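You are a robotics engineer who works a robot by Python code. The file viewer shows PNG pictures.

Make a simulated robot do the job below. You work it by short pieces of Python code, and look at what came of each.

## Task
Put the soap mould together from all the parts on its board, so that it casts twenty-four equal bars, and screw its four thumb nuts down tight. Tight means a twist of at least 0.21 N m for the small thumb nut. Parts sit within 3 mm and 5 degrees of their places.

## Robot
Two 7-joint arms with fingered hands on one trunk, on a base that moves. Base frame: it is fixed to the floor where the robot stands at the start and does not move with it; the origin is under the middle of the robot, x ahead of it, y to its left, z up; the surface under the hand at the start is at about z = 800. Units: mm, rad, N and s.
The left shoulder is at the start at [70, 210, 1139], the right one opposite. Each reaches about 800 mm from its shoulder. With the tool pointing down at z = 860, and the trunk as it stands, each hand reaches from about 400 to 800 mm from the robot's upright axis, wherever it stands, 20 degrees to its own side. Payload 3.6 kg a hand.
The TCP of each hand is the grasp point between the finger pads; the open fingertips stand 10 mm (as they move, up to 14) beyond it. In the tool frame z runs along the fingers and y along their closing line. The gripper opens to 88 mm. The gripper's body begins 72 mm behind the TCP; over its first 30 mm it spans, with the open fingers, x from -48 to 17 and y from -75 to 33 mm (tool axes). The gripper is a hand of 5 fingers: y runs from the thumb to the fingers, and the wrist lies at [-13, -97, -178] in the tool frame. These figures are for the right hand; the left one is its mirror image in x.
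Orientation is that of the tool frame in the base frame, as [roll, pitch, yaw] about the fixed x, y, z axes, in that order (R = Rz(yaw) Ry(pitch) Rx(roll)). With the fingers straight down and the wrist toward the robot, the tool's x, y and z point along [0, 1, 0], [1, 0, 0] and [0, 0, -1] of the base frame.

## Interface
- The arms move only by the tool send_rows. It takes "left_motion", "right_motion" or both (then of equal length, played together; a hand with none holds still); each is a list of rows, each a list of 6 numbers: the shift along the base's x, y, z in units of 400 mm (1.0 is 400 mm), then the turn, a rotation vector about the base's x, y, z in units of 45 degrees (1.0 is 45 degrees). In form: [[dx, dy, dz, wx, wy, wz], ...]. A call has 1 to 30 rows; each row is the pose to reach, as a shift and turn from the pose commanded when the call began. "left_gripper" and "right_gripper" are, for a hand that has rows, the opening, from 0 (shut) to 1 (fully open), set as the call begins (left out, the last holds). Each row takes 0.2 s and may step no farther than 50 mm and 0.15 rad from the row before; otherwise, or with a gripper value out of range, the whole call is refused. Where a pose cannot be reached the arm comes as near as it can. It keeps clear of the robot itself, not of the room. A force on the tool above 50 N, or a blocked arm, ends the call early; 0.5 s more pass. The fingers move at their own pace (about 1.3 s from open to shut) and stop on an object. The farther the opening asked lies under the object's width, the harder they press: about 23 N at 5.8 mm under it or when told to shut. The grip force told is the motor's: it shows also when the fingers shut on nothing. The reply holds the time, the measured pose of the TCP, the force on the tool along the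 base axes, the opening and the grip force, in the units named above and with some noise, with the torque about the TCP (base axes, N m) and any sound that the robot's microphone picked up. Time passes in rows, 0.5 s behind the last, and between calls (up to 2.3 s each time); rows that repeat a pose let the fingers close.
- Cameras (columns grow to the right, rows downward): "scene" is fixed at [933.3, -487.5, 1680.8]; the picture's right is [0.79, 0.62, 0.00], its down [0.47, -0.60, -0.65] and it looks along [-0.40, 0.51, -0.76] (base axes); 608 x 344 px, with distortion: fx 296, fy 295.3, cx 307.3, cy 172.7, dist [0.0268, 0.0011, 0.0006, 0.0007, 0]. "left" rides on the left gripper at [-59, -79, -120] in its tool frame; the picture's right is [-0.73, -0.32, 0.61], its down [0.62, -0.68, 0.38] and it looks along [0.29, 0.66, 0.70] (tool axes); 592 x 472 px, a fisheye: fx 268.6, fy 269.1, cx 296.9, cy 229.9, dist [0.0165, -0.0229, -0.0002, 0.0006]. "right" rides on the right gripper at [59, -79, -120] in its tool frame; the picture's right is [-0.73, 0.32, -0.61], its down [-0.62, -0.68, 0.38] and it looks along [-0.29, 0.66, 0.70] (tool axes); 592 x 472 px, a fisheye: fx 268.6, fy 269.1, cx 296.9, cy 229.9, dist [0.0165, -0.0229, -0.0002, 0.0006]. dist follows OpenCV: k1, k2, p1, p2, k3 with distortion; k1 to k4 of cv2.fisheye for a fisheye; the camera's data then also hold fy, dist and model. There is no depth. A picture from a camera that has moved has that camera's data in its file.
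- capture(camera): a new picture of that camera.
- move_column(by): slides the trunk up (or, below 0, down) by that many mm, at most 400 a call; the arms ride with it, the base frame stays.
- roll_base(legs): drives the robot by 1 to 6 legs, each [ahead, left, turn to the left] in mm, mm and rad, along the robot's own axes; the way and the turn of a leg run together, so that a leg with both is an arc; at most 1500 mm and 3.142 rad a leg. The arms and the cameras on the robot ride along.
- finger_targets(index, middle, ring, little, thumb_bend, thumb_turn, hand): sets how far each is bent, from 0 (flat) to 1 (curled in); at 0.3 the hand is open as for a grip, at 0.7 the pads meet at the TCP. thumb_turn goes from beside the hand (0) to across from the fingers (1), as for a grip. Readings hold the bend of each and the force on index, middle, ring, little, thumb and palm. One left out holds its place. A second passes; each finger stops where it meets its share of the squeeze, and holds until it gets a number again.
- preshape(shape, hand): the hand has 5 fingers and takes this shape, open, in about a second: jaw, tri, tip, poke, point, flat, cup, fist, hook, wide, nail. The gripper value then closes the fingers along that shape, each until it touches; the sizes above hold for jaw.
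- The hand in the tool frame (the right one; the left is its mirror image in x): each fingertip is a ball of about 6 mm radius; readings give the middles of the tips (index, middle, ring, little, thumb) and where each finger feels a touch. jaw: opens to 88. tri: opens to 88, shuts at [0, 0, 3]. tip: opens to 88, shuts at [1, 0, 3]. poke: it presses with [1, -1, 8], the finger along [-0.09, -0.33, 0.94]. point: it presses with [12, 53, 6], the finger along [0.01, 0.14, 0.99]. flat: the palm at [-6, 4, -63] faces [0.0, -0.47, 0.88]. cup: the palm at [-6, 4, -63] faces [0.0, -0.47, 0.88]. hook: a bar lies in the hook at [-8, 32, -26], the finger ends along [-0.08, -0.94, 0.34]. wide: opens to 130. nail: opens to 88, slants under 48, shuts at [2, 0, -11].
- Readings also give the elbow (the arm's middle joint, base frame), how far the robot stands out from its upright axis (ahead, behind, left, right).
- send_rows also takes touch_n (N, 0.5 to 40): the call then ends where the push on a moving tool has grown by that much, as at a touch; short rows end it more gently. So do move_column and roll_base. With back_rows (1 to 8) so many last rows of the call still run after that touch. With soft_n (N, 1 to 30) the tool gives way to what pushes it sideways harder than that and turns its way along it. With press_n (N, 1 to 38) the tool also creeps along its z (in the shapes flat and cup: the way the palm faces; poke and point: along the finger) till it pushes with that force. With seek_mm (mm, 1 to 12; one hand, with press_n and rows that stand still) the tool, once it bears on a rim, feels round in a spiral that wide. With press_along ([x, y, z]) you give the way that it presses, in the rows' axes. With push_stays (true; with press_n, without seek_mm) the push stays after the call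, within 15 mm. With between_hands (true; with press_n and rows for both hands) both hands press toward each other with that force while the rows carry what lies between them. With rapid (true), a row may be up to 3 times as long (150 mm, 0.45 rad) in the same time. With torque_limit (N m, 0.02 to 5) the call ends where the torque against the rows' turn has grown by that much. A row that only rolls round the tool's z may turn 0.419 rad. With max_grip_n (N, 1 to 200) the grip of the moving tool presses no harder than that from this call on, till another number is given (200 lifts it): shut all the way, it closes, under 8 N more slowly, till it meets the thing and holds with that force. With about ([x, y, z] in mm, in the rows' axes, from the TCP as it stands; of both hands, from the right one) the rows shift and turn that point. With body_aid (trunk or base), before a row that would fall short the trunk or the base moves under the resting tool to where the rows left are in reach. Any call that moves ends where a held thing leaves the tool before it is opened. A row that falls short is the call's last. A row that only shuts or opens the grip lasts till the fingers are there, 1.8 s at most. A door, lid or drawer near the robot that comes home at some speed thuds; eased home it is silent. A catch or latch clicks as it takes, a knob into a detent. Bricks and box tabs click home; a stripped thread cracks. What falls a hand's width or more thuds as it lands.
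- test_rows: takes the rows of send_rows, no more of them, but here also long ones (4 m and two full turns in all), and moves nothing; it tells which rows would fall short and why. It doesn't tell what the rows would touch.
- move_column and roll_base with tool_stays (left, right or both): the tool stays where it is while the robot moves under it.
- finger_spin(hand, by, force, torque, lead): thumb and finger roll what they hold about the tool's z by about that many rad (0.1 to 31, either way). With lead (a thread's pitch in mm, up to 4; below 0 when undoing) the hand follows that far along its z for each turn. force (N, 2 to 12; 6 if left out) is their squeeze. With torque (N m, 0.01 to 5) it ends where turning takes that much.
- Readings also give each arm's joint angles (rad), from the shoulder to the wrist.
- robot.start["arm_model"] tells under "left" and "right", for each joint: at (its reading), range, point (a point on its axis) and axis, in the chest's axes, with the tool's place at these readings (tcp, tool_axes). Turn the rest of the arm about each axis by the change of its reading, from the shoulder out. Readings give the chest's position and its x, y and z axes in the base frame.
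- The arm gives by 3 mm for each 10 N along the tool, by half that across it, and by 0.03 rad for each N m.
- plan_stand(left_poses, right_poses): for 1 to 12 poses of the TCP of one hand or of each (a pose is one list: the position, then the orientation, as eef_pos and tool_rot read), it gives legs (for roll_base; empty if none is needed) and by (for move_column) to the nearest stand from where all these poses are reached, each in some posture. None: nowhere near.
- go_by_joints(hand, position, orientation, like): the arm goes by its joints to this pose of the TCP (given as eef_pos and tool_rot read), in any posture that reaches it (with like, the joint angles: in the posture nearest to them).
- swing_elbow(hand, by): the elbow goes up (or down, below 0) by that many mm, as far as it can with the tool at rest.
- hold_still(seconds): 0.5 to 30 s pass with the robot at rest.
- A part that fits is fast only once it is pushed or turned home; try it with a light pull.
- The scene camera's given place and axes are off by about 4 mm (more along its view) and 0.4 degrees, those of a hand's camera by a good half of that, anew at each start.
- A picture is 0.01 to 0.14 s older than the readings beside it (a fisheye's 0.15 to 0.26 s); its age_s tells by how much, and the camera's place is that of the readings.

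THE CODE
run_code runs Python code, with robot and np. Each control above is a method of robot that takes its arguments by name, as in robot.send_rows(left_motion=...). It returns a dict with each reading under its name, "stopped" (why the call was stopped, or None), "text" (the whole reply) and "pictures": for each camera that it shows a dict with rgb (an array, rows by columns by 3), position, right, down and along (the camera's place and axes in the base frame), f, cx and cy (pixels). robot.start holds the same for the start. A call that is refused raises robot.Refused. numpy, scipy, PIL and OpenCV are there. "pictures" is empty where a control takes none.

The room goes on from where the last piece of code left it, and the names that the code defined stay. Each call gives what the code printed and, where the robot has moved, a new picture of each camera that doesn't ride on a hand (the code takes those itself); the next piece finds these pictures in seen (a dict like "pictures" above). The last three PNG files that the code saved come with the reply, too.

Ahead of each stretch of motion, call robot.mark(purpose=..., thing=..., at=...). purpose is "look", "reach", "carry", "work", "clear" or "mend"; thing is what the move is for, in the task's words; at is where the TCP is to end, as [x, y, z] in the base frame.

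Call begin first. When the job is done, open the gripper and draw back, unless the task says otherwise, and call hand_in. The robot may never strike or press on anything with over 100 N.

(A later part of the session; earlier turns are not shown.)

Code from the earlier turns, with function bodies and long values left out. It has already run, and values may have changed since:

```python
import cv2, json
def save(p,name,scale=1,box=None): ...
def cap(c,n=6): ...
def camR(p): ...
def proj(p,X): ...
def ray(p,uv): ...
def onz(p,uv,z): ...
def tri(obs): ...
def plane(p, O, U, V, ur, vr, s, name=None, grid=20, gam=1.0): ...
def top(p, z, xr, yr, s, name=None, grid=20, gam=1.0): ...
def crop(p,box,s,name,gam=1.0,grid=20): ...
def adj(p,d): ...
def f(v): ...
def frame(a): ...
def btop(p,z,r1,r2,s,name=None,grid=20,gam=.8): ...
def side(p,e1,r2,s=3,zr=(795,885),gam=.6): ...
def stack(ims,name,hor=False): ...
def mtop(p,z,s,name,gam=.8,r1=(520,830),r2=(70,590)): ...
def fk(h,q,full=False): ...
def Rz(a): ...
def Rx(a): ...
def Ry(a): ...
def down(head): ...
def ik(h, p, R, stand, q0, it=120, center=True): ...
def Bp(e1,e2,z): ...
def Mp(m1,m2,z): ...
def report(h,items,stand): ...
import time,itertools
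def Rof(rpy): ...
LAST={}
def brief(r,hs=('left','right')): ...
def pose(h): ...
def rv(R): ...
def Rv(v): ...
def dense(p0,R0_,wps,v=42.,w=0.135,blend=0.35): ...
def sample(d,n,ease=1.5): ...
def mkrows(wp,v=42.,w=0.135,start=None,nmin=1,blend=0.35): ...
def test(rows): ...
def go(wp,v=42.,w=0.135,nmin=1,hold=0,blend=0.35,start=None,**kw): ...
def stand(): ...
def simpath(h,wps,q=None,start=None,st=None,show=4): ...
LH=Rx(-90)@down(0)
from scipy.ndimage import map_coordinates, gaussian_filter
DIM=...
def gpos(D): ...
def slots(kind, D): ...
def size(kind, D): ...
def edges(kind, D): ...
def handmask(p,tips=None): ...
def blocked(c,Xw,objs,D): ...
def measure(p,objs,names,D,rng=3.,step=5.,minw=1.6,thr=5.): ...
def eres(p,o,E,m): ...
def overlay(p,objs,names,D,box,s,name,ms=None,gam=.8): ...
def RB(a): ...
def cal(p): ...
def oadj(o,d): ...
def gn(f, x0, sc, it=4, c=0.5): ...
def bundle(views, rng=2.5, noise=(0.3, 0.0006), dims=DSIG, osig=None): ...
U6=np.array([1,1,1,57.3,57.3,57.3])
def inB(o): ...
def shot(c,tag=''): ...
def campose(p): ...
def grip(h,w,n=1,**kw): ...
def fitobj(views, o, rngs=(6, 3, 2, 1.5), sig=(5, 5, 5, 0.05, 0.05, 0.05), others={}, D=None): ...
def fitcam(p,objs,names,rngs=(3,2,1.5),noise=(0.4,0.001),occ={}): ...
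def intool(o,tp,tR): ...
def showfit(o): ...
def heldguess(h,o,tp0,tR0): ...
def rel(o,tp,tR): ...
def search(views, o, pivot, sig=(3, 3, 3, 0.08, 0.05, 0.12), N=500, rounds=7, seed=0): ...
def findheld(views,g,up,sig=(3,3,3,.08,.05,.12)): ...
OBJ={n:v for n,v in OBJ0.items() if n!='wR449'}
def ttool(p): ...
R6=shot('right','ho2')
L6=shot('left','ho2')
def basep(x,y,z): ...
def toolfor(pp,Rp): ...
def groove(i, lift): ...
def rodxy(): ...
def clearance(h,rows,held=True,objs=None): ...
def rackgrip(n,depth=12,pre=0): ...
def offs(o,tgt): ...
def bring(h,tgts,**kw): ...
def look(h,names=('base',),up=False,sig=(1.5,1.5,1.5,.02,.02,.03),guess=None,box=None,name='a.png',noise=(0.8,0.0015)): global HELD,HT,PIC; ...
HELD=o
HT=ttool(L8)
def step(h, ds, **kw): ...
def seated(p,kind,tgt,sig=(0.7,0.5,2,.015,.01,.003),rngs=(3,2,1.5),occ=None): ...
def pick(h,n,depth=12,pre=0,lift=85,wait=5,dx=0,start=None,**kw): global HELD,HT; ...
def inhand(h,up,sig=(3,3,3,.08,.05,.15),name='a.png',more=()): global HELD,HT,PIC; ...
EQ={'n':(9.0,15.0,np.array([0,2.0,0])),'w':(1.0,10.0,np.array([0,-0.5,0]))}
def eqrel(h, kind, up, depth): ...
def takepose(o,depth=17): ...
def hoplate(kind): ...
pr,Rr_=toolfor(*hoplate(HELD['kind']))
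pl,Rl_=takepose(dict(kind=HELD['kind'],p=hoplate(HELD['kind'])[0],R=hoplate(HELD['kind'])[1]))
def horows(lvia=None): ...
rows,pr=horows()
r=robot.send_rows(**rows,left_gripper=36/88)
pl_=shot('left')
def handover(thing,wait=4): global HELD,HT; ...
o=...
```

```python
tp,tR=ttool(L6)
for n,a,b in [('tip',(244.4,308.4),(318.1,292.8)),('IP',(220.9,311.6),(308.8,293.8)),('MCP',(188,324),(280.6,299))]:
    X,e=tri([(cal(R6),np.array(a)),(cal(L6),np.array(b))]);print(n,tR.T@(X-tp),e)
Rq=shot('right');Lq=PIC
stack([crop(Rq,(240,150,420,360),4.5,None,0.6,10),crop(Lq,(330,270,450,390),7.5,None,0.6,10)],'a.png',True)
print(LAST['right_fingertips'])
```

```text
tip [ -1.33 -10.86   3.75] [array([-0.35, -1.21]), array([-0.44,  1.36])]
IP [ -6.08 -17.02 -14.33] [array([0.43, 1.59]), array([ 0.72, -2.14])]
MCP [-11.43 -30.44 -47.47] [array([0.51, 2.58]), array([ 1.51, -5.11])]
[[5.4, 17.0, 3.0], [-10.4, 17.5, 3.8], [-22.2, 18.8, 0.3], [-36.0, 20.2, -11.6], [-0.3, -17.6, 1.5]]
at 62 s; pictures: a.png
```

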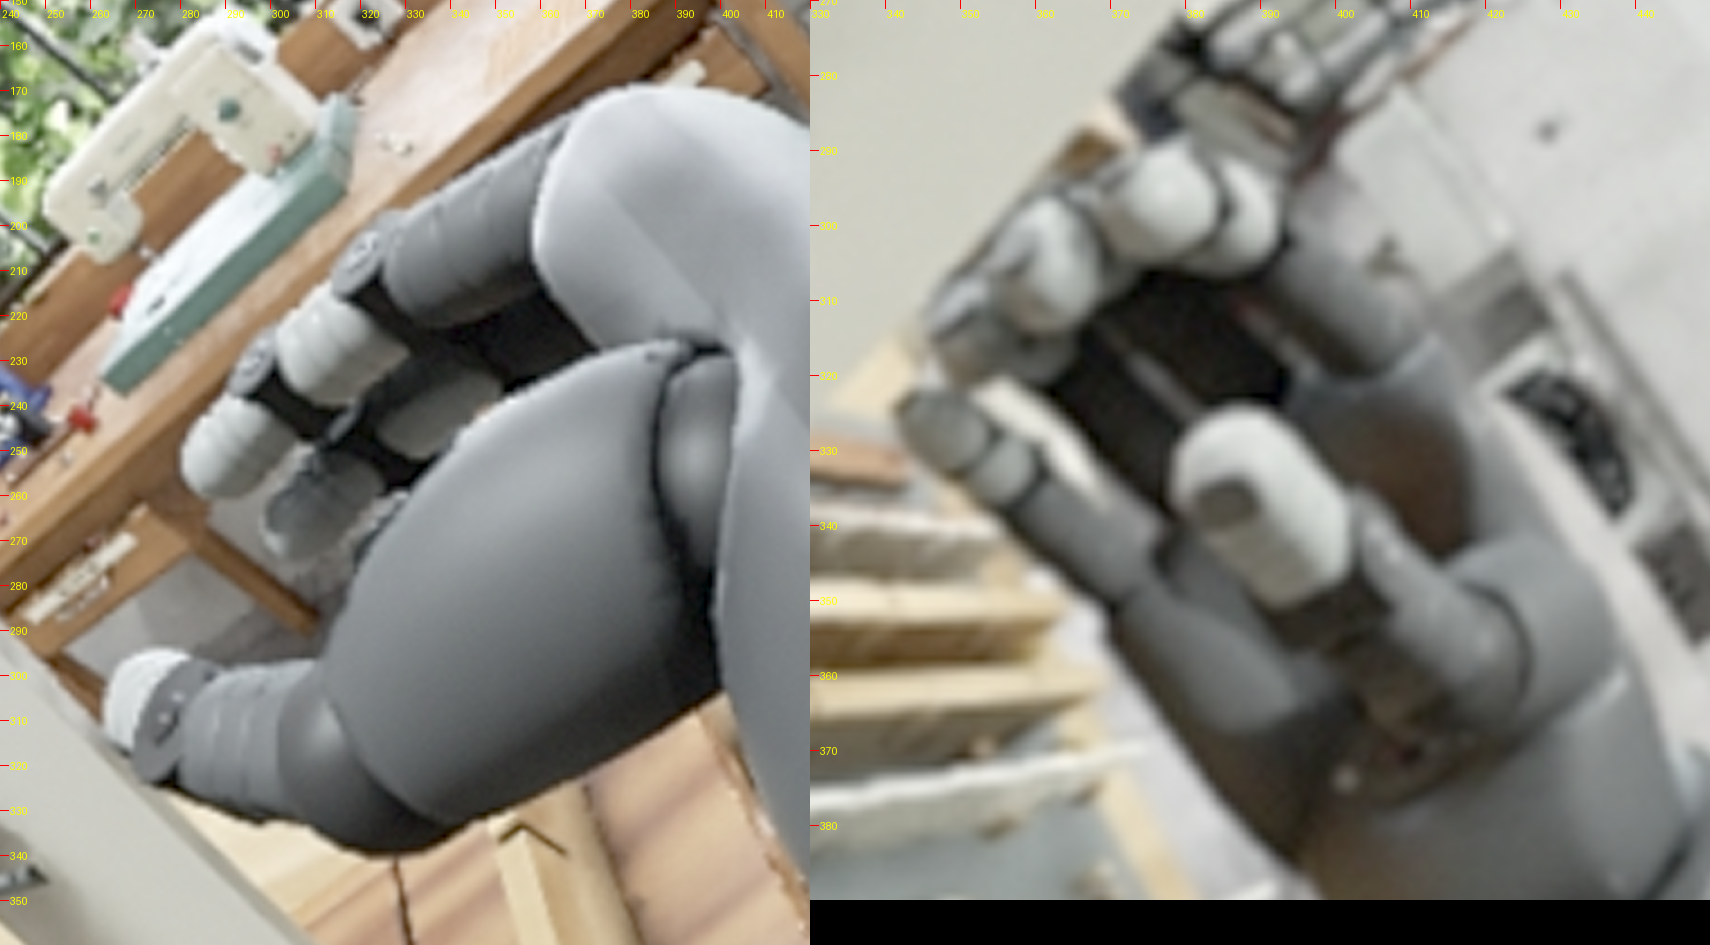

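```python
def rackgrip(n,depth=12,pre=(0,0),yo=0.,h='right'):
    o=OBJ[n];H=size(o['kind'],DIM)[2];s=1 if h=='right' else -1
    T=Rv(np.radians([pre[0],0,s*pre[1]]));Rt=down(8.1)@T.T
    return o['p']+o['R']@[0,0.6+yo,H-depth],Rt
def carry_to_groove(i,nxt,thing,rop,lift=14):
    pa,Ra_=toolfor(*groove(i,105));pb,Rb_=toolfor(*groove(i,lift));q,Q=pose('left')
    wp={'left':[(pa,Ra_),(pb,Rb_)]}
    if nxt is not None:
        pg,Rg=nxt;p,R=pose('right');m=(p+pg)/2;m[2]=1035
        wp['right']=[(m,Rv(rv(Rg@R.T)*0.55)@R),(pg+[0,0,90],Rg),(pg+[0,0,30],Rg)]
    rows=mkrows(wp,v=40,w=0.125);t=robot.test_rows(**rows)['text'];print(t.split('\n')[0]);c=clearance('left',rows)
    if min(c[:-2])>12 and 'every row is in reach' in t:
        robot.mark(purpose='carry',thing=thing,at=list(pb))
        kw={'right_gripper':rop/88} if nxt is not None else {}
        r=robot.send_rows(**rows,**kw);brief(r);print(r['left_fingertips'],r['left_joint angles']);return True
def placed(): return [n for n in OBJ if n[0] in 'WTUL' or n=='base']
def look(h,names=None,up=False,sig=(1.5,1.5,1.5,.02,.02,.03),box=None,name='a.png',noise=(0.8,0.0015),wide=True,lastsig=(1,1,1,.02,.02,.02)):
    global HELD,HT,PIC
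    names=names or placed()
    p=shot(h);PIC=p
    a,b=intool(HELD,*HT);tp,tR=ttool(p);g=dict(kind=HELD['kind'],p=tp+tR@a,R=tR@b)
    o=findheld([cal(p)],g,up,sig=sig) if wide else g
    c0=cal(p);ob=dict(OBJ);fitcam(p,ob,list(names),noise=noise,occ={'held':o})
    c1=cal(p);dR=camR(c1).T@camR(c0);o['p']=c1['position']+dR@(o['p']-c0['position']);o['R']=dR@o['R']
    o=fitobj([c1],o,rngs=(1.5,1.5) if wide else (3,2,1.5),sig=lastsig,others=ob);showfit(o)
    HELD=o;HT=ttool(p);rel(o,*HT);ob['held']=o
    if name: overlay(c1,ob,['held']+list(names),DIM,box or ((150,60,580,472) if h=='left' else (12,60,442,472)),3.2,name)
    return o
NX=rackgrip('tL416',12,(6,11),-1.0)
if carry_to_groove(1,NX,'tall cross divider',16):
    o=look('left',sig=(2,2,2,.05,.05,.06));offs(o,groove(1,0))
```

```text
every row is in reach
clearance [60, 50, 49, 54, 49, 48, 50, 55, 60, 66, 71, 76, 80, 84, 87, 90, 86, 54, 23, 13]
t 67.7 stopped: None
  left [537.  483.7 888. ] [3.005 0.022 0.102] F [-0.1, -0.1, -0.6] T [0.01, -0.03, -0.02] w 0.0 grip 22.5 [13.6, 6.8, 2.7, 0.0, 23.3, 0.0]
  right [416.   34.3 892.7] [3.039 0.011 1.911] F [0.7, 0.0, 1.0] T [0.02, 0.05, 0.03] w 18.0 grip 0.1 [0.0, 0.1, 0.0, 0.0, 0.0, 0.0]
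  | left joints allow a turn about the tool's z of: [0.524, -0.698]
  | right joints allow a turn about the tool's z of: [0.873, -0.175]
[[-5.3, 4.8, 3.6], [8.5, 2.1, 2.8], [22.8, -1.0, -0.1], [36.2, -0.7, -9.1], [-1.0, -6.4, 1.8]] [1.569, 0.642, -2.149, 1.164, -0.367, 0.834, 1.543]
  fit n 207 mad 0.31 inl 0.78 sd [0.24 0.17 0.16 0.14 0.14 0.13]
cam [ 1.04  0.48 -0.05 -0.01  0.01  0.09] sd [0.33 0.28 0.15 0.06 0.07 0.05] n 301 mad 0.18
  fit n 206 mad 0.30 inl 0.81 sd [0.25 0.17 0.16 0.13 0.14 0.13]
  in tool: near edge [ -3.65   3.77 -16.22] turn deg [  9.11   3.74 -17.12]
    bottom end - [2.11 0.84 8.99]
    bottom mid   [ 2.05  2.85 12.25]
    bottom end + [ 1.99  4.86 15.52]
    top mid      [ 0.23  1.36 12.21]
    turn (base axes, deg) [ 1.26 -1.56  0.98]
at 68 s; pictures: scene, a.png
```

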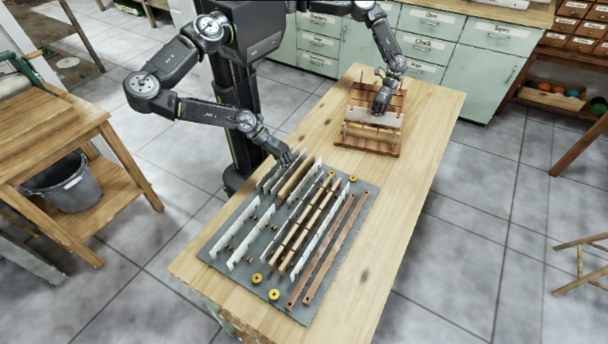

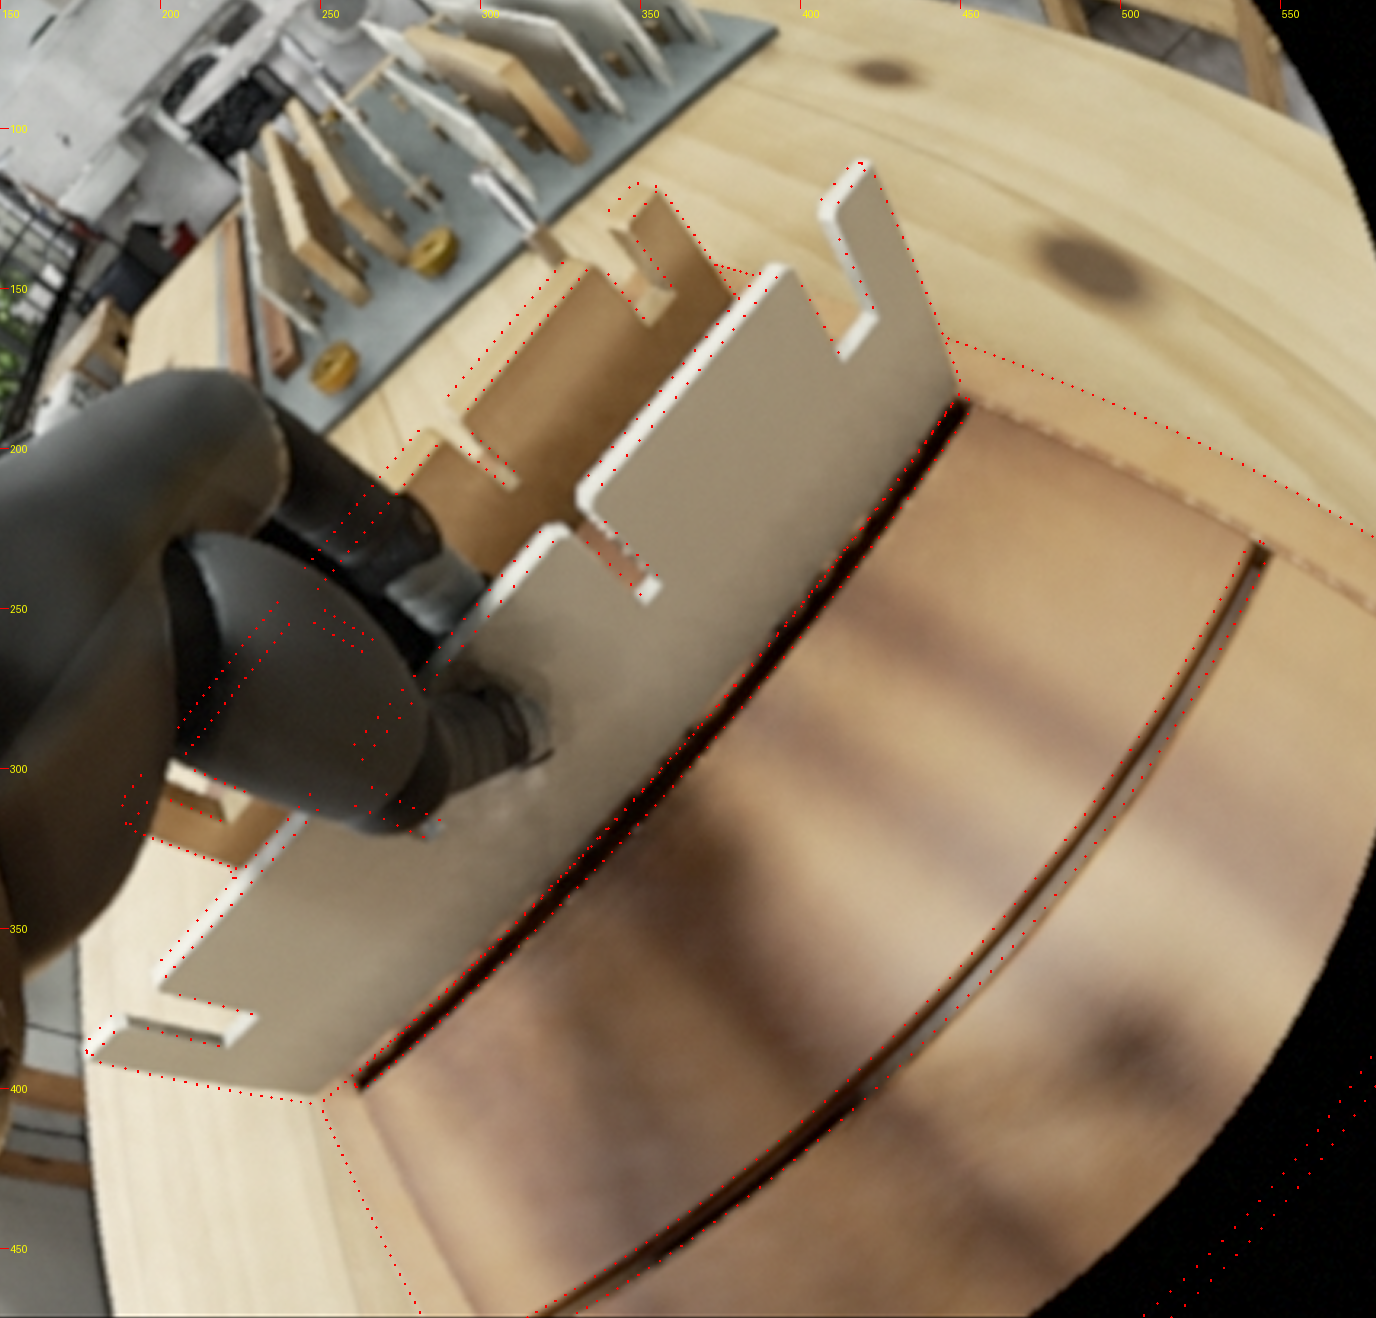

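```python
src5=r'''
def feat(p):
    if 'ft' not in p:
        g=gaussian_filter(np.asarray(p['rgb'],np.float32),(0.5,0.5,0))
        l=np.log(g+25);p['ft']=np.stack([g.mean(2),(l[...,0]-l[...,1])*170,(l[...,2]-l[...,1])*170],-1).astype(np.float32)
    return p['ft']
def peaks(p,o,others,rng=6.,step=3.,thr=3.,D=None):
    D=D or DIM;ft=feat(p);mask=handmask(p);H,W=mask.shape;E=edges(o['kind'],D);ii=[];tt=[]
    for i,e in enumerate(E):
        k=max(1,int(np.linalg.norm(e[1]-e[0])/step));ii+=[i]*k;tt+=list((np.arange(k)+.5)/k)
    ii=np.array(ii);tt=np.array(tt);Xl=E[ii,0]+(E[ii,1]-E[ii,0])*tt[:,None]
    Xw=Xl@o['R'].T+o['p'];v=p['position']-Xw;vl=(v/np.linalg.norm(v,axis=1)[:,None])@o['R']
    f1=(vl*E[ii,2]).sum(1);f2=(vl*E[ii,3]).sum(1);ok=(f1>0.03)|(f2>0.03)
    ns=4*len(slots(o['kind'],D));isl=ii>=len(E)-ns;ok&=~isl|(f2>0.1)|(f1>0.08)
    ob=dict(others);ok&=~blocked(p['position'],Xw,ob,D)
    # own body hides a slot's far edge unless the line of sight passes through the slot
    if ns:
        t=size(o['kind'],D)[1];far=isl&(f2<=0.1);wd=np.array([s[1] for s in slots(o['kind'],D)]).repeat(4)[np.clip(ii-(len(E)-ns),0,ns-1)]
        ok&=~far|(t*np.abs(f1/np.minimum(f2,-1e-3))<wd-1.2)
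    dl=E[ii,1]-E[ii,0];dl/=np.linalg.norm(dl,axis=1)[:,None]
    q=proj(p,Xw);tg=proj(p,Xw+dl@o['R'].T)-q;tl=np.linalg.norm(tg,axis=1);tg/=tl[:,None]+1e-9;nn=np.c_[-tg[:,1],tg[:,0]]
    ok&=(q[:,0]>5)&(q[:,0]<W-6)&(q[:,1]>5)&(q[:,1]<H-6)&(tl>0.15)
    ok[ok]&=mask[q[ok,1].astype(int),q[ok,0].astype(int)]==0
    if not ok.any(): return None
    ii,Xl,q,tg,nn=ii[ok],Xl[ok],q[ok],tg[ok],nn[ok]
    ss=np.arange(-rng-1,rng+1.01,0.25);al=np.linspace(-2,2,5)
    pts=q[:,None,None,:]+ss[None,:,None,None]*nn[:,None,None,:]+al[None,None,:,None]*tg[:,None,None,:]
    g=cv2.remap(ft,pts[...,0].reshape(len(q),-1).astype(np.float32),pts[...,1].reshape(len(q),-1).astype(np.float32),cv2.INTER_CUBIC).reshape(len(q),len(ss),5,3).mean(2)
    d=g[:,4:]-g[:,:-4];s2=ss[2:-2];C=[];Wt=[]
    for gr,th in((np.abs(d[...,0]),thr),(np.linalg.norm(d[...,1:],axis=2),thr+2)):
        m=gr[:,1:-1];pk=(m>=gr[:,:-2])&(m>gr[:,2:])&(m>th)
        loc=cv2.dilate(gr,np.ones((1,17),np.uint8))[:,1:-1];pk&=m>0.25*loc
        if len(C): pk&=(cv2.dilate(pk0.astype(np.uint8),np.ones((1,13),np.uint8))==0)
        else: pk0=pk
        den=gr[:,:-2]-2*m+gr[:,2:];off=s2[1:-1]+0.125*(gr[:,:-2]-gr[:,2:])/np.minimum(den,-1e-6)
        C.append(np.where(pk,off,99));Wt.append(np.where(pk,np.minimum(1,m/12),0))
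    C=np.hstack(C);Wt=np.hstack(Wt);j=np.argsort(np.abs(C),1)[:,:7];a=np.arange(len(q))[:,None]
    # long edges share their weight, so the short ones count too
    cnt=np.bincount(ii)[ii]
    return dict(X=Xl,q=q,n=nn,C=C[a,j],W=Wt[a,j],k=np.minimum(1,(14/cnt)**.5),i=ii)
def fit2(views,o,sig=(1.5,1.5,1.5,.03,.03,.03),others={},starts=40,pivot=None,seed=1,rng=6.):
    rs=np.random.RandomState(seed);sig=np.array(sig,float);pivot=np.zeros(3) if pivot is None else np.array(pivot,float)
    def mk(x):
        q=dict(kind=o['kind']);q['R']=o['R']@Rv(x[3:]);q['p']=o['p']+o['R']@(pivot+x[:3])-q['R']@pivot;return q
    x=np.zeros(6)
    for rnd in range(3):
        ms=[(p,peaks(p,mk(x),others,rng if rnd<2 else 3)) for p in views];ms=[m for m in ms if m[1] is not None]
        def f(y):
            q=mk(y);return np.concatenate([((proj(p,m['X']@q['R'].T+q['p'])-m['q'])*m['n']).sum(1) for p,m in ms])
        J=np.array([(f(x+sig*np.eye(6)[i]*1e-2)-f(x))/1e-2 for i in range(6)]).T
        C=np.vstack([m['C'] for _,m in ms]);W=np.vstack([m['W'] for _,m in ms]);K=np.concatenate([m['k'] for _,m in ms]);a=np.arange(len(C))
        best=None;u0=x/sig
        for s in range(starts if rnd<2 else 1):
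            u=rs.randn(6)*(0.6 if rnd==0 else 0.3)*(s>0)
            for c in ((1.5,1.2,1,.8,.6,.5,.4,.4) if (s%2) else (.8,.6,.5,.4,.4,.4)):
                e=(J@u)[:,None]-C;l=W*np.exp(-.5*(e/c/1.3)**2);j=l.argmax(1);w=l[a,j]*K/0.5**2
                Hh=J.T@(J*w[:,None])+np.eye(6);u=np.linalg.solve(Hh,J.T@(w*C[a,j])-u0)
            e=(J@u)[:,None]-C;sc=((W*np.exp(-.5*(e/.45)**2)).max(1)*K).sum()-0.5*((u+u0)**2).sum()
            if best is None or sc>best[0]: best=(sc,u,Hh,np.abs(e).min(1))
        x=x+best[1]*sig
    q=mk(x);q.update(sd=np.sqrt(np.diag(np.linalg.inv(best[2])))*sig*U6,mad=float(np.median(best[3])),n=len(C),inl=float(np.mean(best[3]<0.6)),score=best[0]/K.sum())
    return q
def findheld(views,g,up,sig=(3,3,3,.08,.05,.12),others={}):
    H=size(g['kind'],DIM)[2];pv=(0,0,H-12 if up else 12)
    c=[fit2(views,s,others=others,pivot=pv) for s in (search(views,g,pv,sig),g)]
    o=max(c,key=lambda q:q['score']);showfit(o);print('  scores',[round(q['score'],2) for q in c]);return o
'''
exec(src5)
t=time.time();o=findheld([cal(PIC)],HELD,False,sig=(2,2,2,.03,.03,.03),others=OBJ);print(time.time()-t);rel(o,*HT);offs(o,groove(1,0))
ob=dict(OBJ);ob['held']=o
overlay(cal(PIC),ob,['held','base'],DIM,(170,100,490,430),4.2,'a.png')
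```

```text
fit n 239 mad 0.22 inl 0.83 sd [0.11 0.08 0.09 0.11 0.06 0.06]
  scores [np.float64(0.7), np.float64(0.72)]
1.4026508331298828
  in tool: near edge [ -3.21   2.83 -17.19] turn deg [  6.7    3.66 -16.52]
    bottom end - [ 2.39  0.08 10.61]
    bottom mid   [ 2.36  0.94 13.06]
    bottom end + [ 2.33  1.8  15.52]
    top mid      [ 0.97  2.25 13.04]
    turn (base axes, deg) [-1.12 -1.18  0.4 ]
at 68 s; pictures: a.png
```

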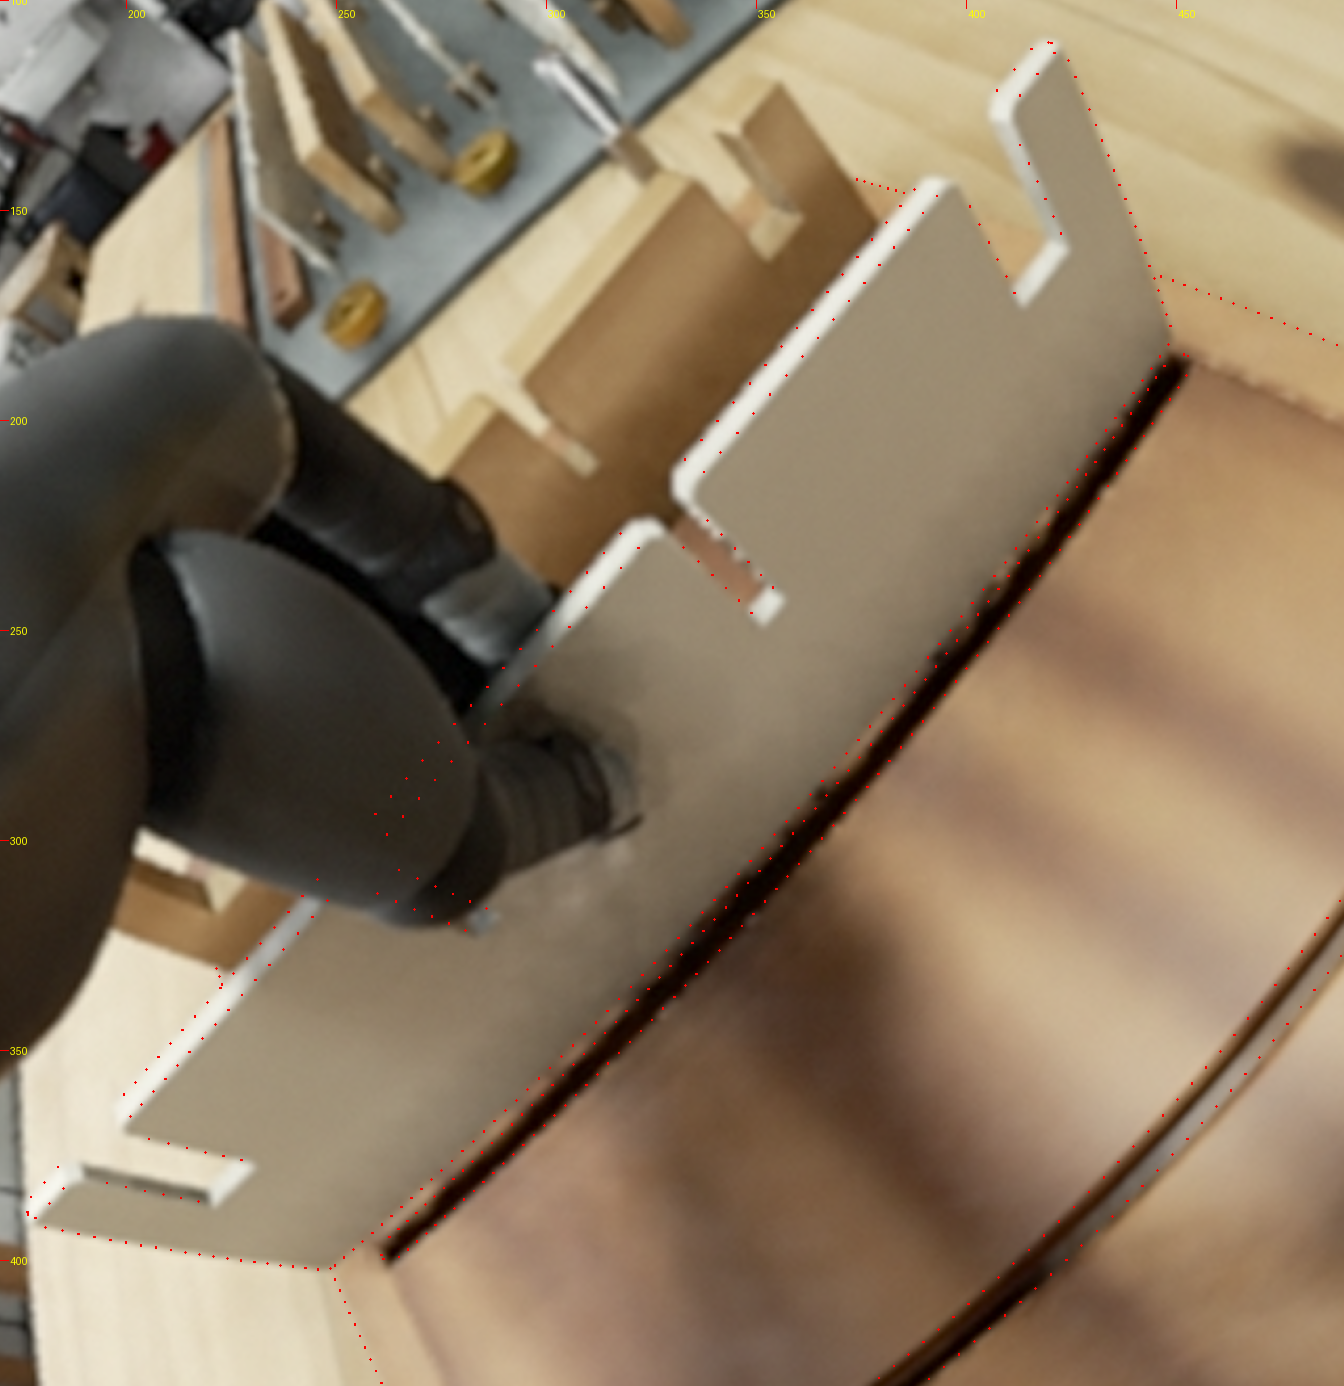

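```python
HELD=o
def tilted(tgt,zlo,zhi,dx=0,dy=0,L=238.):
    # far (+x of mould) bottom corner at zlo, near one at zhi over the pose tgt; turned about the bottom middle
    pp,Rp=tgt;Rb=OBJ['base']['R'];H=size(HELD['kind'],DIM)[2];zb=H if Rp[2,2]<0 else 0
    bm=pp+Rp@[0,0,zb];T=Rv(Rb[:,1]*(zhi-zlo)/L);R2=T@Rp
    return bm+Rb@[dx,dy,(zlo+zhi)/2]-R2@[0,0,zb],R2
def look(h,names=None,up=False,sig=(1.5,1.5,1.5,.02,.02,.03),box=None,name='a.png',noise=(0.8,0.0015),wide=True):
    global HELD,HT,PIC
    names=names or placed()
    p=shot(h);PIC=p;H=size(HELD['kind'],DIM)[2];pv=(0,0,H-12 if up else 12)
    a,b=intool(HELD,*HT);tp,tR=ttool(p);g=dict(kind=HELD['kind'],p=tp+tR@a,R=tR@b)
    o=findheld([cal(p)],g,up,sig=sig,others=OBJ) if wide else fit2([cal(p)],g,sig,OBJ,pivot=pv)
    c0=cal(p);ob=dict(OBJ);fitcam(p,ob,list(names),noise=noise,occ={'held':o})
    c1=cal(p);dR=camR(c1).T@camR(c0);o['p']=c1['position']+dR@(o['p']-c0['position']);o['R']=dR@o['R']
    o=fit2([c1],o,(1,1,1,.015,.015,.015),OBJ,starts=12,pivot=pv,rng=4);showfit(o)
    HELD=o;HT=ttool(p);rel(o,*HT);ob['held']=o
    if name: overlay(c1,ob,['held']+list(names),DIM,box or ((160,70,540,450) if h=='left' else (52,70,432,450)),3.4,name)
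    return o
robot.mark(purpose='carry',thing='tall cross divider',at=list(toolfor(*groove(1,-11))[0]))
r=bring('left',[tilted(groove(1,0),3,9,-1.2)],v=5,w=0.02,hold=1)
o=look('left',wide=False);offs(o,groove(1,0))
```

```text
t 69.1 stopped: None
  left [537.1 481.8 879.8] [3.014 0.073 0.093] F [0.6, 0.0, 0.0] T [-0.03, 0.01, 0.02] w 0.0 grip 22.7 [13.6, 6.8, 2.5, 0.1, 22.9, 0.0]
  | left joints allow a turn about the tool's z of: [0.524, -0.698]
cam [ 0.04  0.79 -1.26 -0.07 -0.08  0.05] sd [0.32 0.29 0.14 0.06 0.07 0.05] n 279 mad 0.25
  fit n 236 mad 0.19 inl 0.94 sd [0.09 0.08 0.09 0.09 0.06 0.05]
  in tool: near edge [ -2.98   3.06 -16.99] turn deg [  7.54   2.77 -13.12]
    bottom end - [-0.56  8.23  9.99]
    bottom mid   [-0.87  0.65  5.85]
    bottom end + [-1.18 -6.92  1.71]
    top mid      [ 1.39 -0.67  5.8 ]
    turn (base axes, deg) [ 1.06  1.96 -3.67]
at 69 s; pictures: scene, a.png
```

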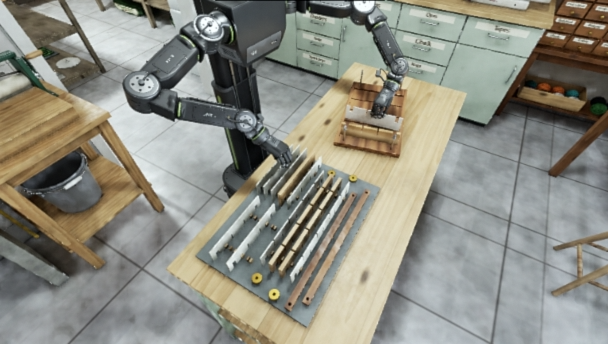

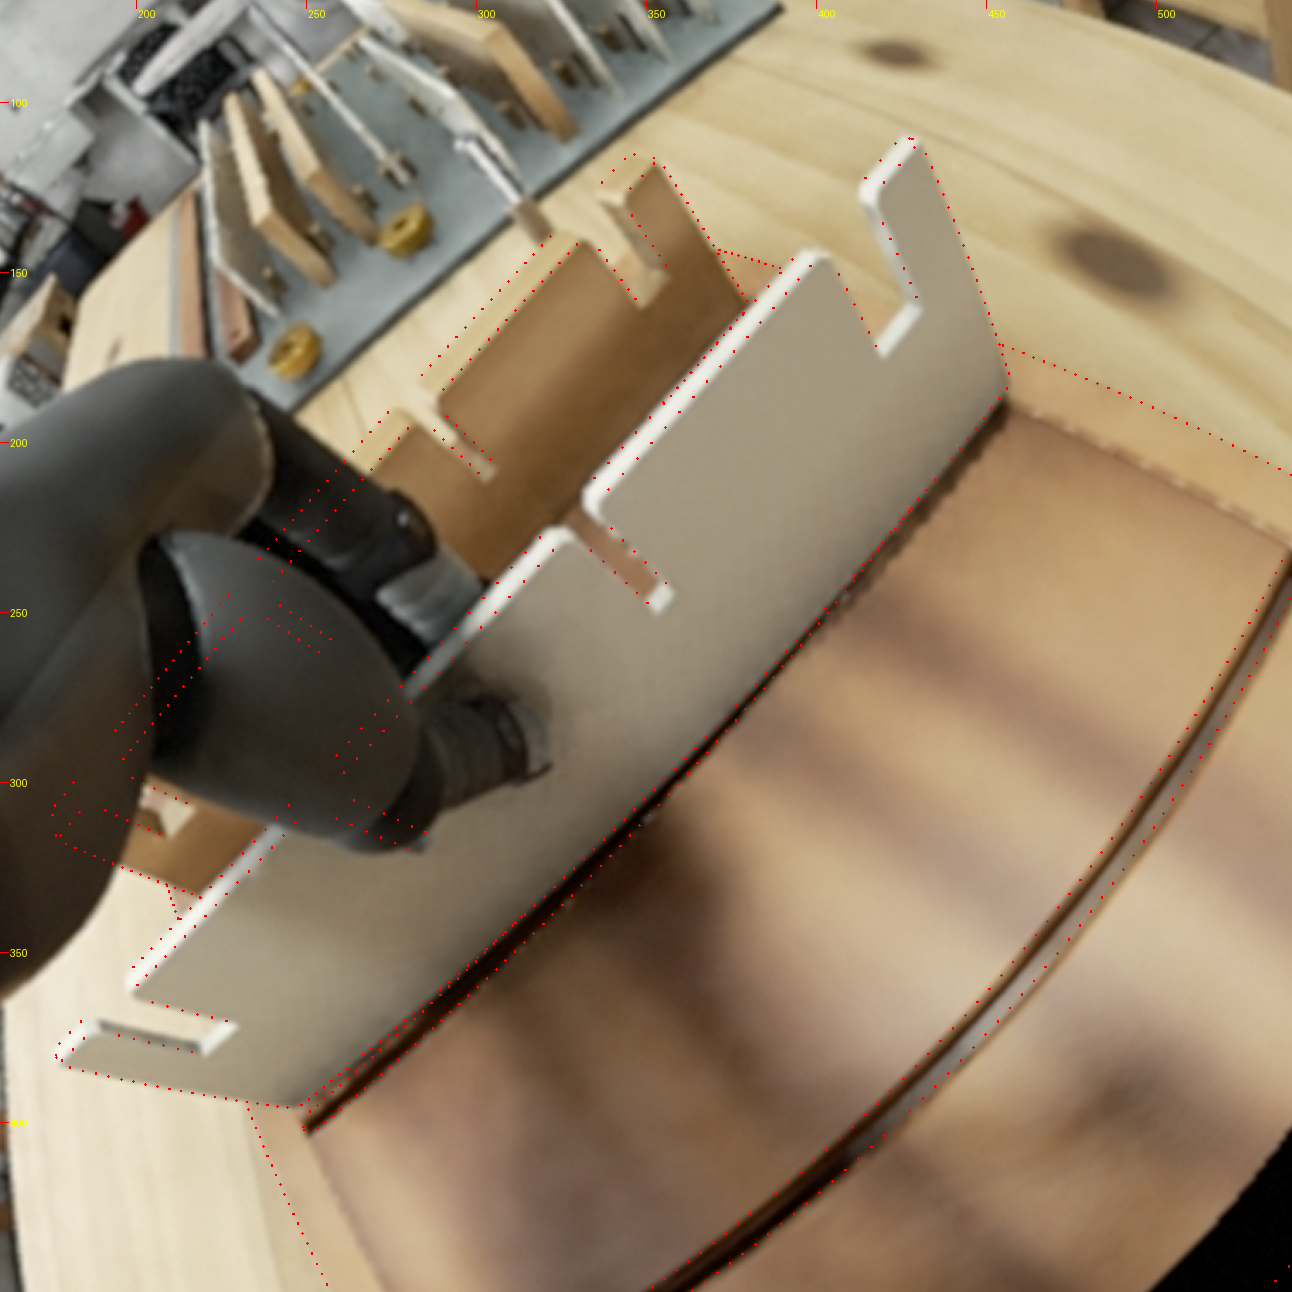

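```python
o=look('left',wide=True,name=None);offs(o,groove(1,0))
for k in range(2):
    r=robot.hold_still(seconds=0.5);brief(r,['left']);print(r['left_fingertips'],r['left_bend'])
    o=look('left',wide=True,name='a.png');
offs(o,groove(1,0))
```

```text
fit n 237 mad 0.18 inl 0.94 sd [0.09 0.08 0.09 0.09 0.06 0.05]
  scores [np.float64(0.81), np.float64(0.81)]
cam [ 0.01  0.8  -1.24 -0.08 -0.09  0.05] sd [0.32 0.28 0.14 0.06 0.07 0.05] n 288 mad 0.24
  fit n 236 mad 0.19 inl 0.94 sd [0.09 0.08 0.09 0.09 0.06 0.05]
  in tool: near edge [ -2.97   3.06 -17.01] turn deg [  7.54   2.77 -13.11]
    bottom end - [-0.48  8.22  9.98]
    bottom mid   [-0.8   0.64  5.87]
    bottom end + [-1.11 -6.95  1.76]
    top mid      [ 1.44 -0.69  5.82]
    turn (base axes, deg) [ 1.07  1.95 -3.67]
t 69.6 stopped: None
  left [537.  481.7 879.9] [3.014 0.073 0.093] F [0.3, 1.0, 0.4] T [0.01, -0.02, 0.01] w 0.0 grip 23.1 [13.8, 6.8, 2.3, 0.0, 22.9, 0.1]
[[-5.3, 4.8, 3.6], [8.5, 2.1, 2.8], [23.0, -0.1, -0.1], [36.2, -0.7, -9.1], [-1.0, -6.4, 1.8]] [0.7, 0.71, 0.72, 0.72, 0.69, 1.0]
  fit n 237 mad 0.18 inl 0.93 sd [0.09 0.08 0.09 0.09 0.06 0.05]
  scores [np.float64(0.8), np.float64(0.8)]
cam [ 0.14  0.72 -1.08 -0.09 -0.09  0.01] sd [0.31 0.28 0.14 0.06 0.07 0.05] n 289 mad 0.26
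  fit n 237 mad 0.19 inl 0.92 sd [0.09 0.08 0.09 0.09 0.06 0.05]
  in tool: near edge [ -3.01   3.1  -16.97] turn deg [  7.56   2.79 -13.12]
t 70.1 stopped: None
  left [537.  481.7 879.9] [3.014 0.073 0.093] F [-0.6, 0.4, 0.3] T [-0.02, 0.01, 0.04] w 0.0 grip 22.8 [13.7, 6.9, 2.4, 0.0, 22.9, 0.0]
[[-5.3, 4.8, 3.6], [8.5, 2.1, 2.8], [23.0, -0.1, -0.1], [36.2, -0.7, -9.1], [-1.0, -6.4, 1.8]] [0.7, 0.71, 0.72, 0.72, 0.69, 1.0]
  fit n 237 mad 0.18 inl 0.93 sd [0.09 0.08 0.09 0.09 0.06 0.05]
  scores [np.float64(0.8), np.float64(0.8)]
cam [ 0.11  0.79 -1.08 -0.08 -0.08  0.01] sd [0.31 0.28 0.14 0.06 0.07 0.05] n 287 mad 0.23
  fit n 237 mad 0.19 inl 0.92 sd [0.09 0.08 0.09 0.09 0.06 0.05]
  in tool: near edge [ -2.99   3.1  -16.97] turn deg [  7.57   2.79 -13.11]
    bottom end - [-0.82  8.11  9.9 ]
    bottom mid   [-1.13  0.54  5.74]
    bottom end + [-1.45 -7.03  1.57]
    top mid      [ 1.13 -0.83  5.68]
    turn (base axes, deg) [ 1.11  1.97 -3.67]
at 70 s; pictures: scene, a.png
```

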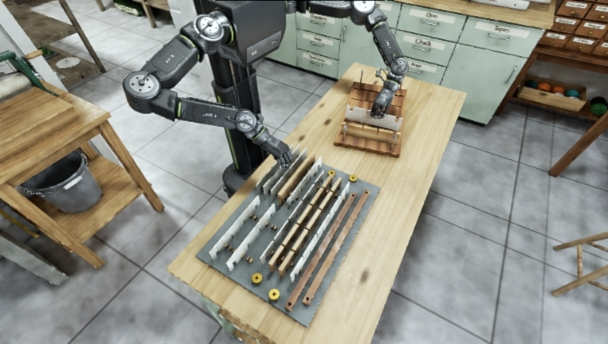

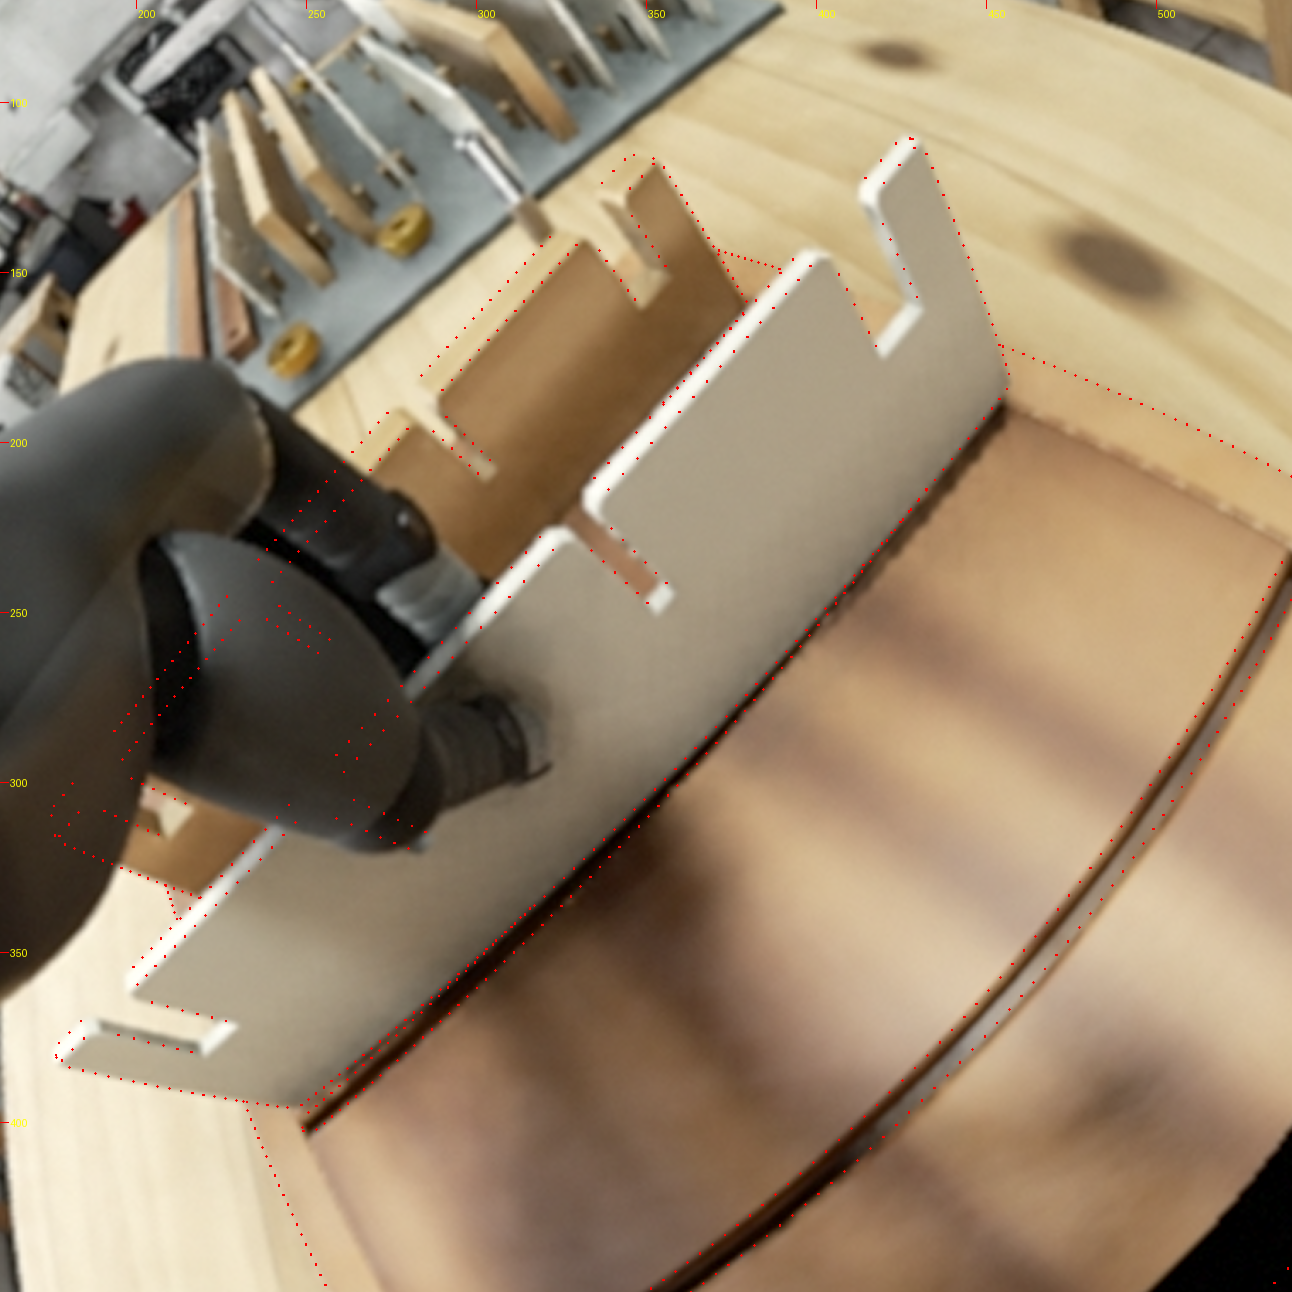

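```python
r=bring('left',[tilted(groove(1,0),3,9,-1.2)],v=5,w=0.025,hold=1)
o=look('left',wide=False);offs(o,groove(1,0))
```

```text
t 71.5 stopped: None
  left [536.3 482.4 881. ] [2.996 0.066 0.154] F [0.3, 0.8, -0.1] T [0.02, 0.02, 0.02] w 0.0 grip 22.4 [14.0, 6.8, 2.3, 0.0, 23.0, 0.0]
  | left joints allow a turn about the tool's z of: [0.524, -0.698]
cam [ 0.99 -0.5  -0.05 -0.01 -0.03 -0.01] sd [0.32 0.27 0.14 0.06 0.07 0.05] n 272 mad 0.17
  fit n 237 mad 0.15 inl 0.94 sd [0.09 0.08 0.09 0.09 0.06 0.05]
  in tool: near edge [ -2.94   3.1  -16.96] turn deg [  7.75   2.73 -12.96]
    bottom end - [-1.5   0.87  9.58]
    bottom mid   [-1.56  0.03  5.86]
    bottom end + [-1.62 -0.8   2.14]
    top mid      [ 0.54 -0.08  5.83]
    turn (base axes, deg) [ 0.09  1.79 -0.4 ]
at 72 s; pictures: scene, a.png
```

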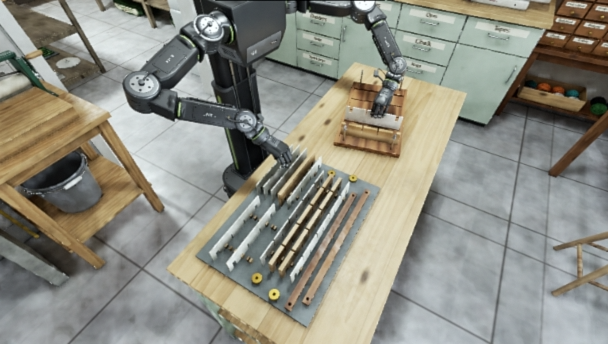

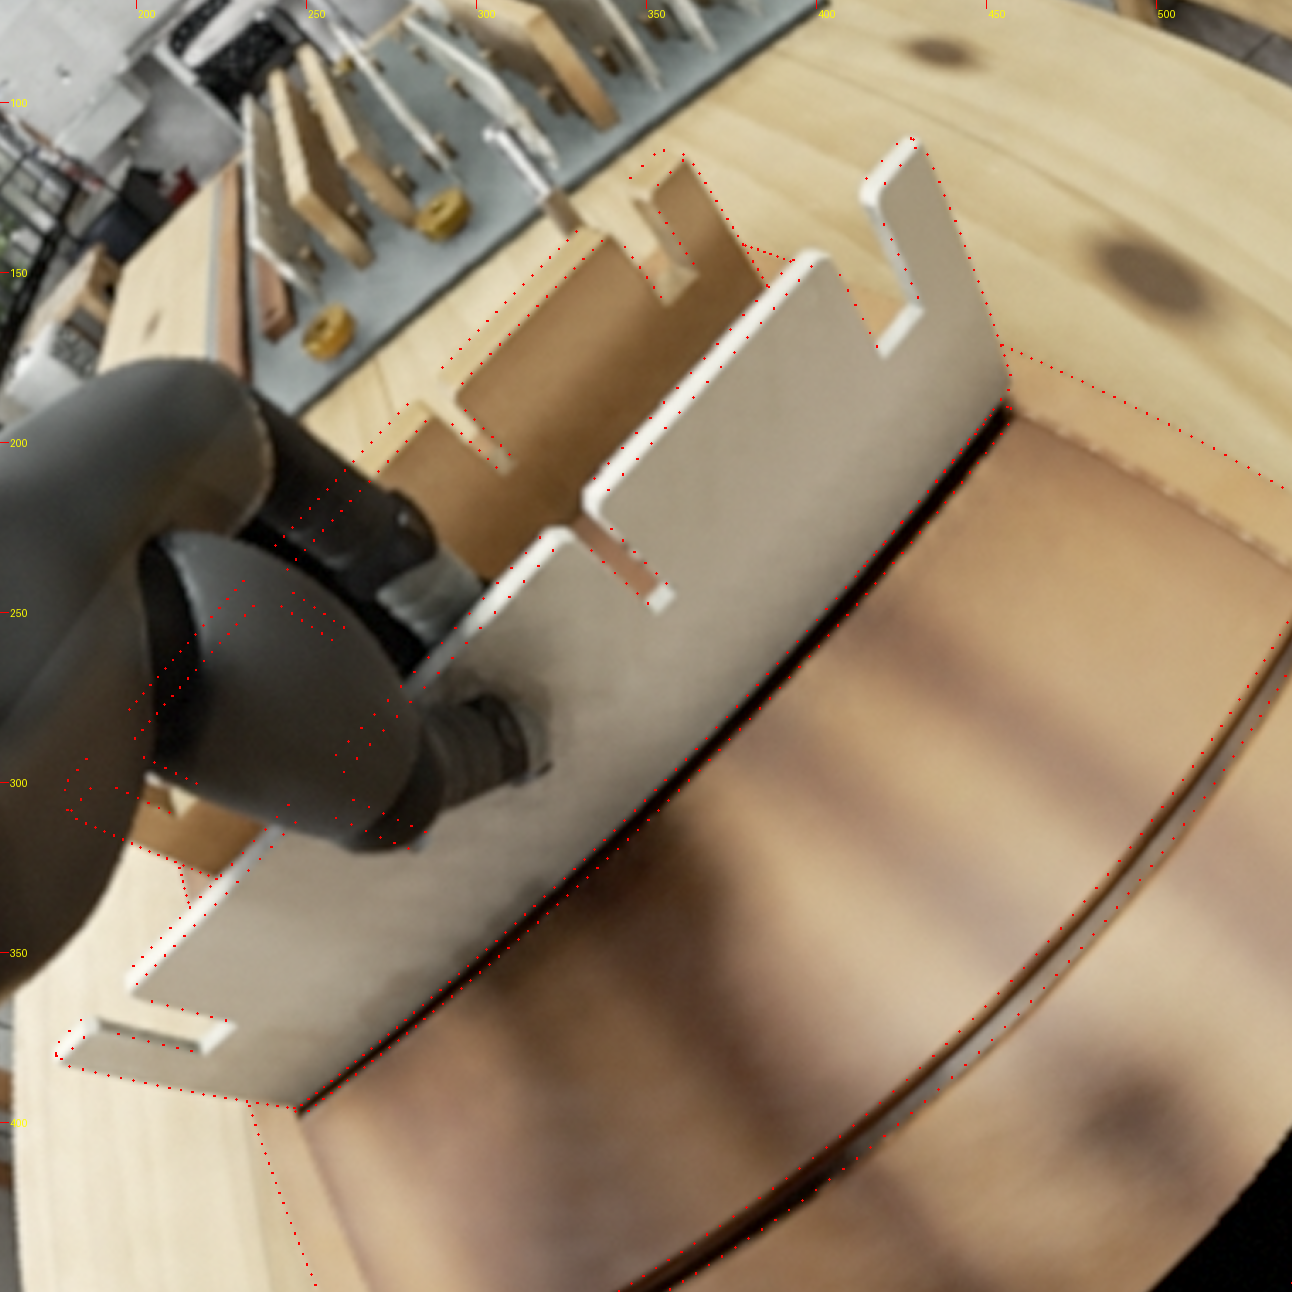

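```python
r=bring('left',[tilted(groove(1,0),2.1,9.3,-1.3),tilted(groove(1,0),-4,3.2,-1.0)],v=1.5,w=0.004,touch_n=4,blend=0.1)
o=look('left',wide=False);offs(o,groove(1,0))
```

```text
t 73.4 stopped: None
  left [536.  482.3 874.7] [3.002 0.056 0.163] F [1.2, 0.6, 1.4] T [-0.01, 0.01, 0.0] w 0.0 grip 22.2 [14.9, 6.2, 3.2, 0.0, 24.5, 0.1]
  | left joints allow a turn about the tool's z of: [0.524, -0.698]
cam [ 1.46  0.51  0.32 -0.04  0.01  0.09] sd [0.31 0.27 0.15 0.07 0.07 0.06] n 216 mad 0.29
  fit n 226 mad 0.19 inl 0.93 sd [0.1  0.08 0.09 0.1  0.06 0.06]
  in tool: near edge [ -3.64   3.04 -17.09] turn deg [  7.24   4.34 -14.15]
    bottom end - [ 0.32 -3.51 -0.28]
    bottom mid   [ 0.29 -0.62  0.26]
    bottom end + [0.25 2.27 0.79]
    top mid      [-0.02 -0.17  0.26]
    turn (base axes, deg) [-0.39 -0.26  1.39]
at 73 s; pictures: scene, a.png
```

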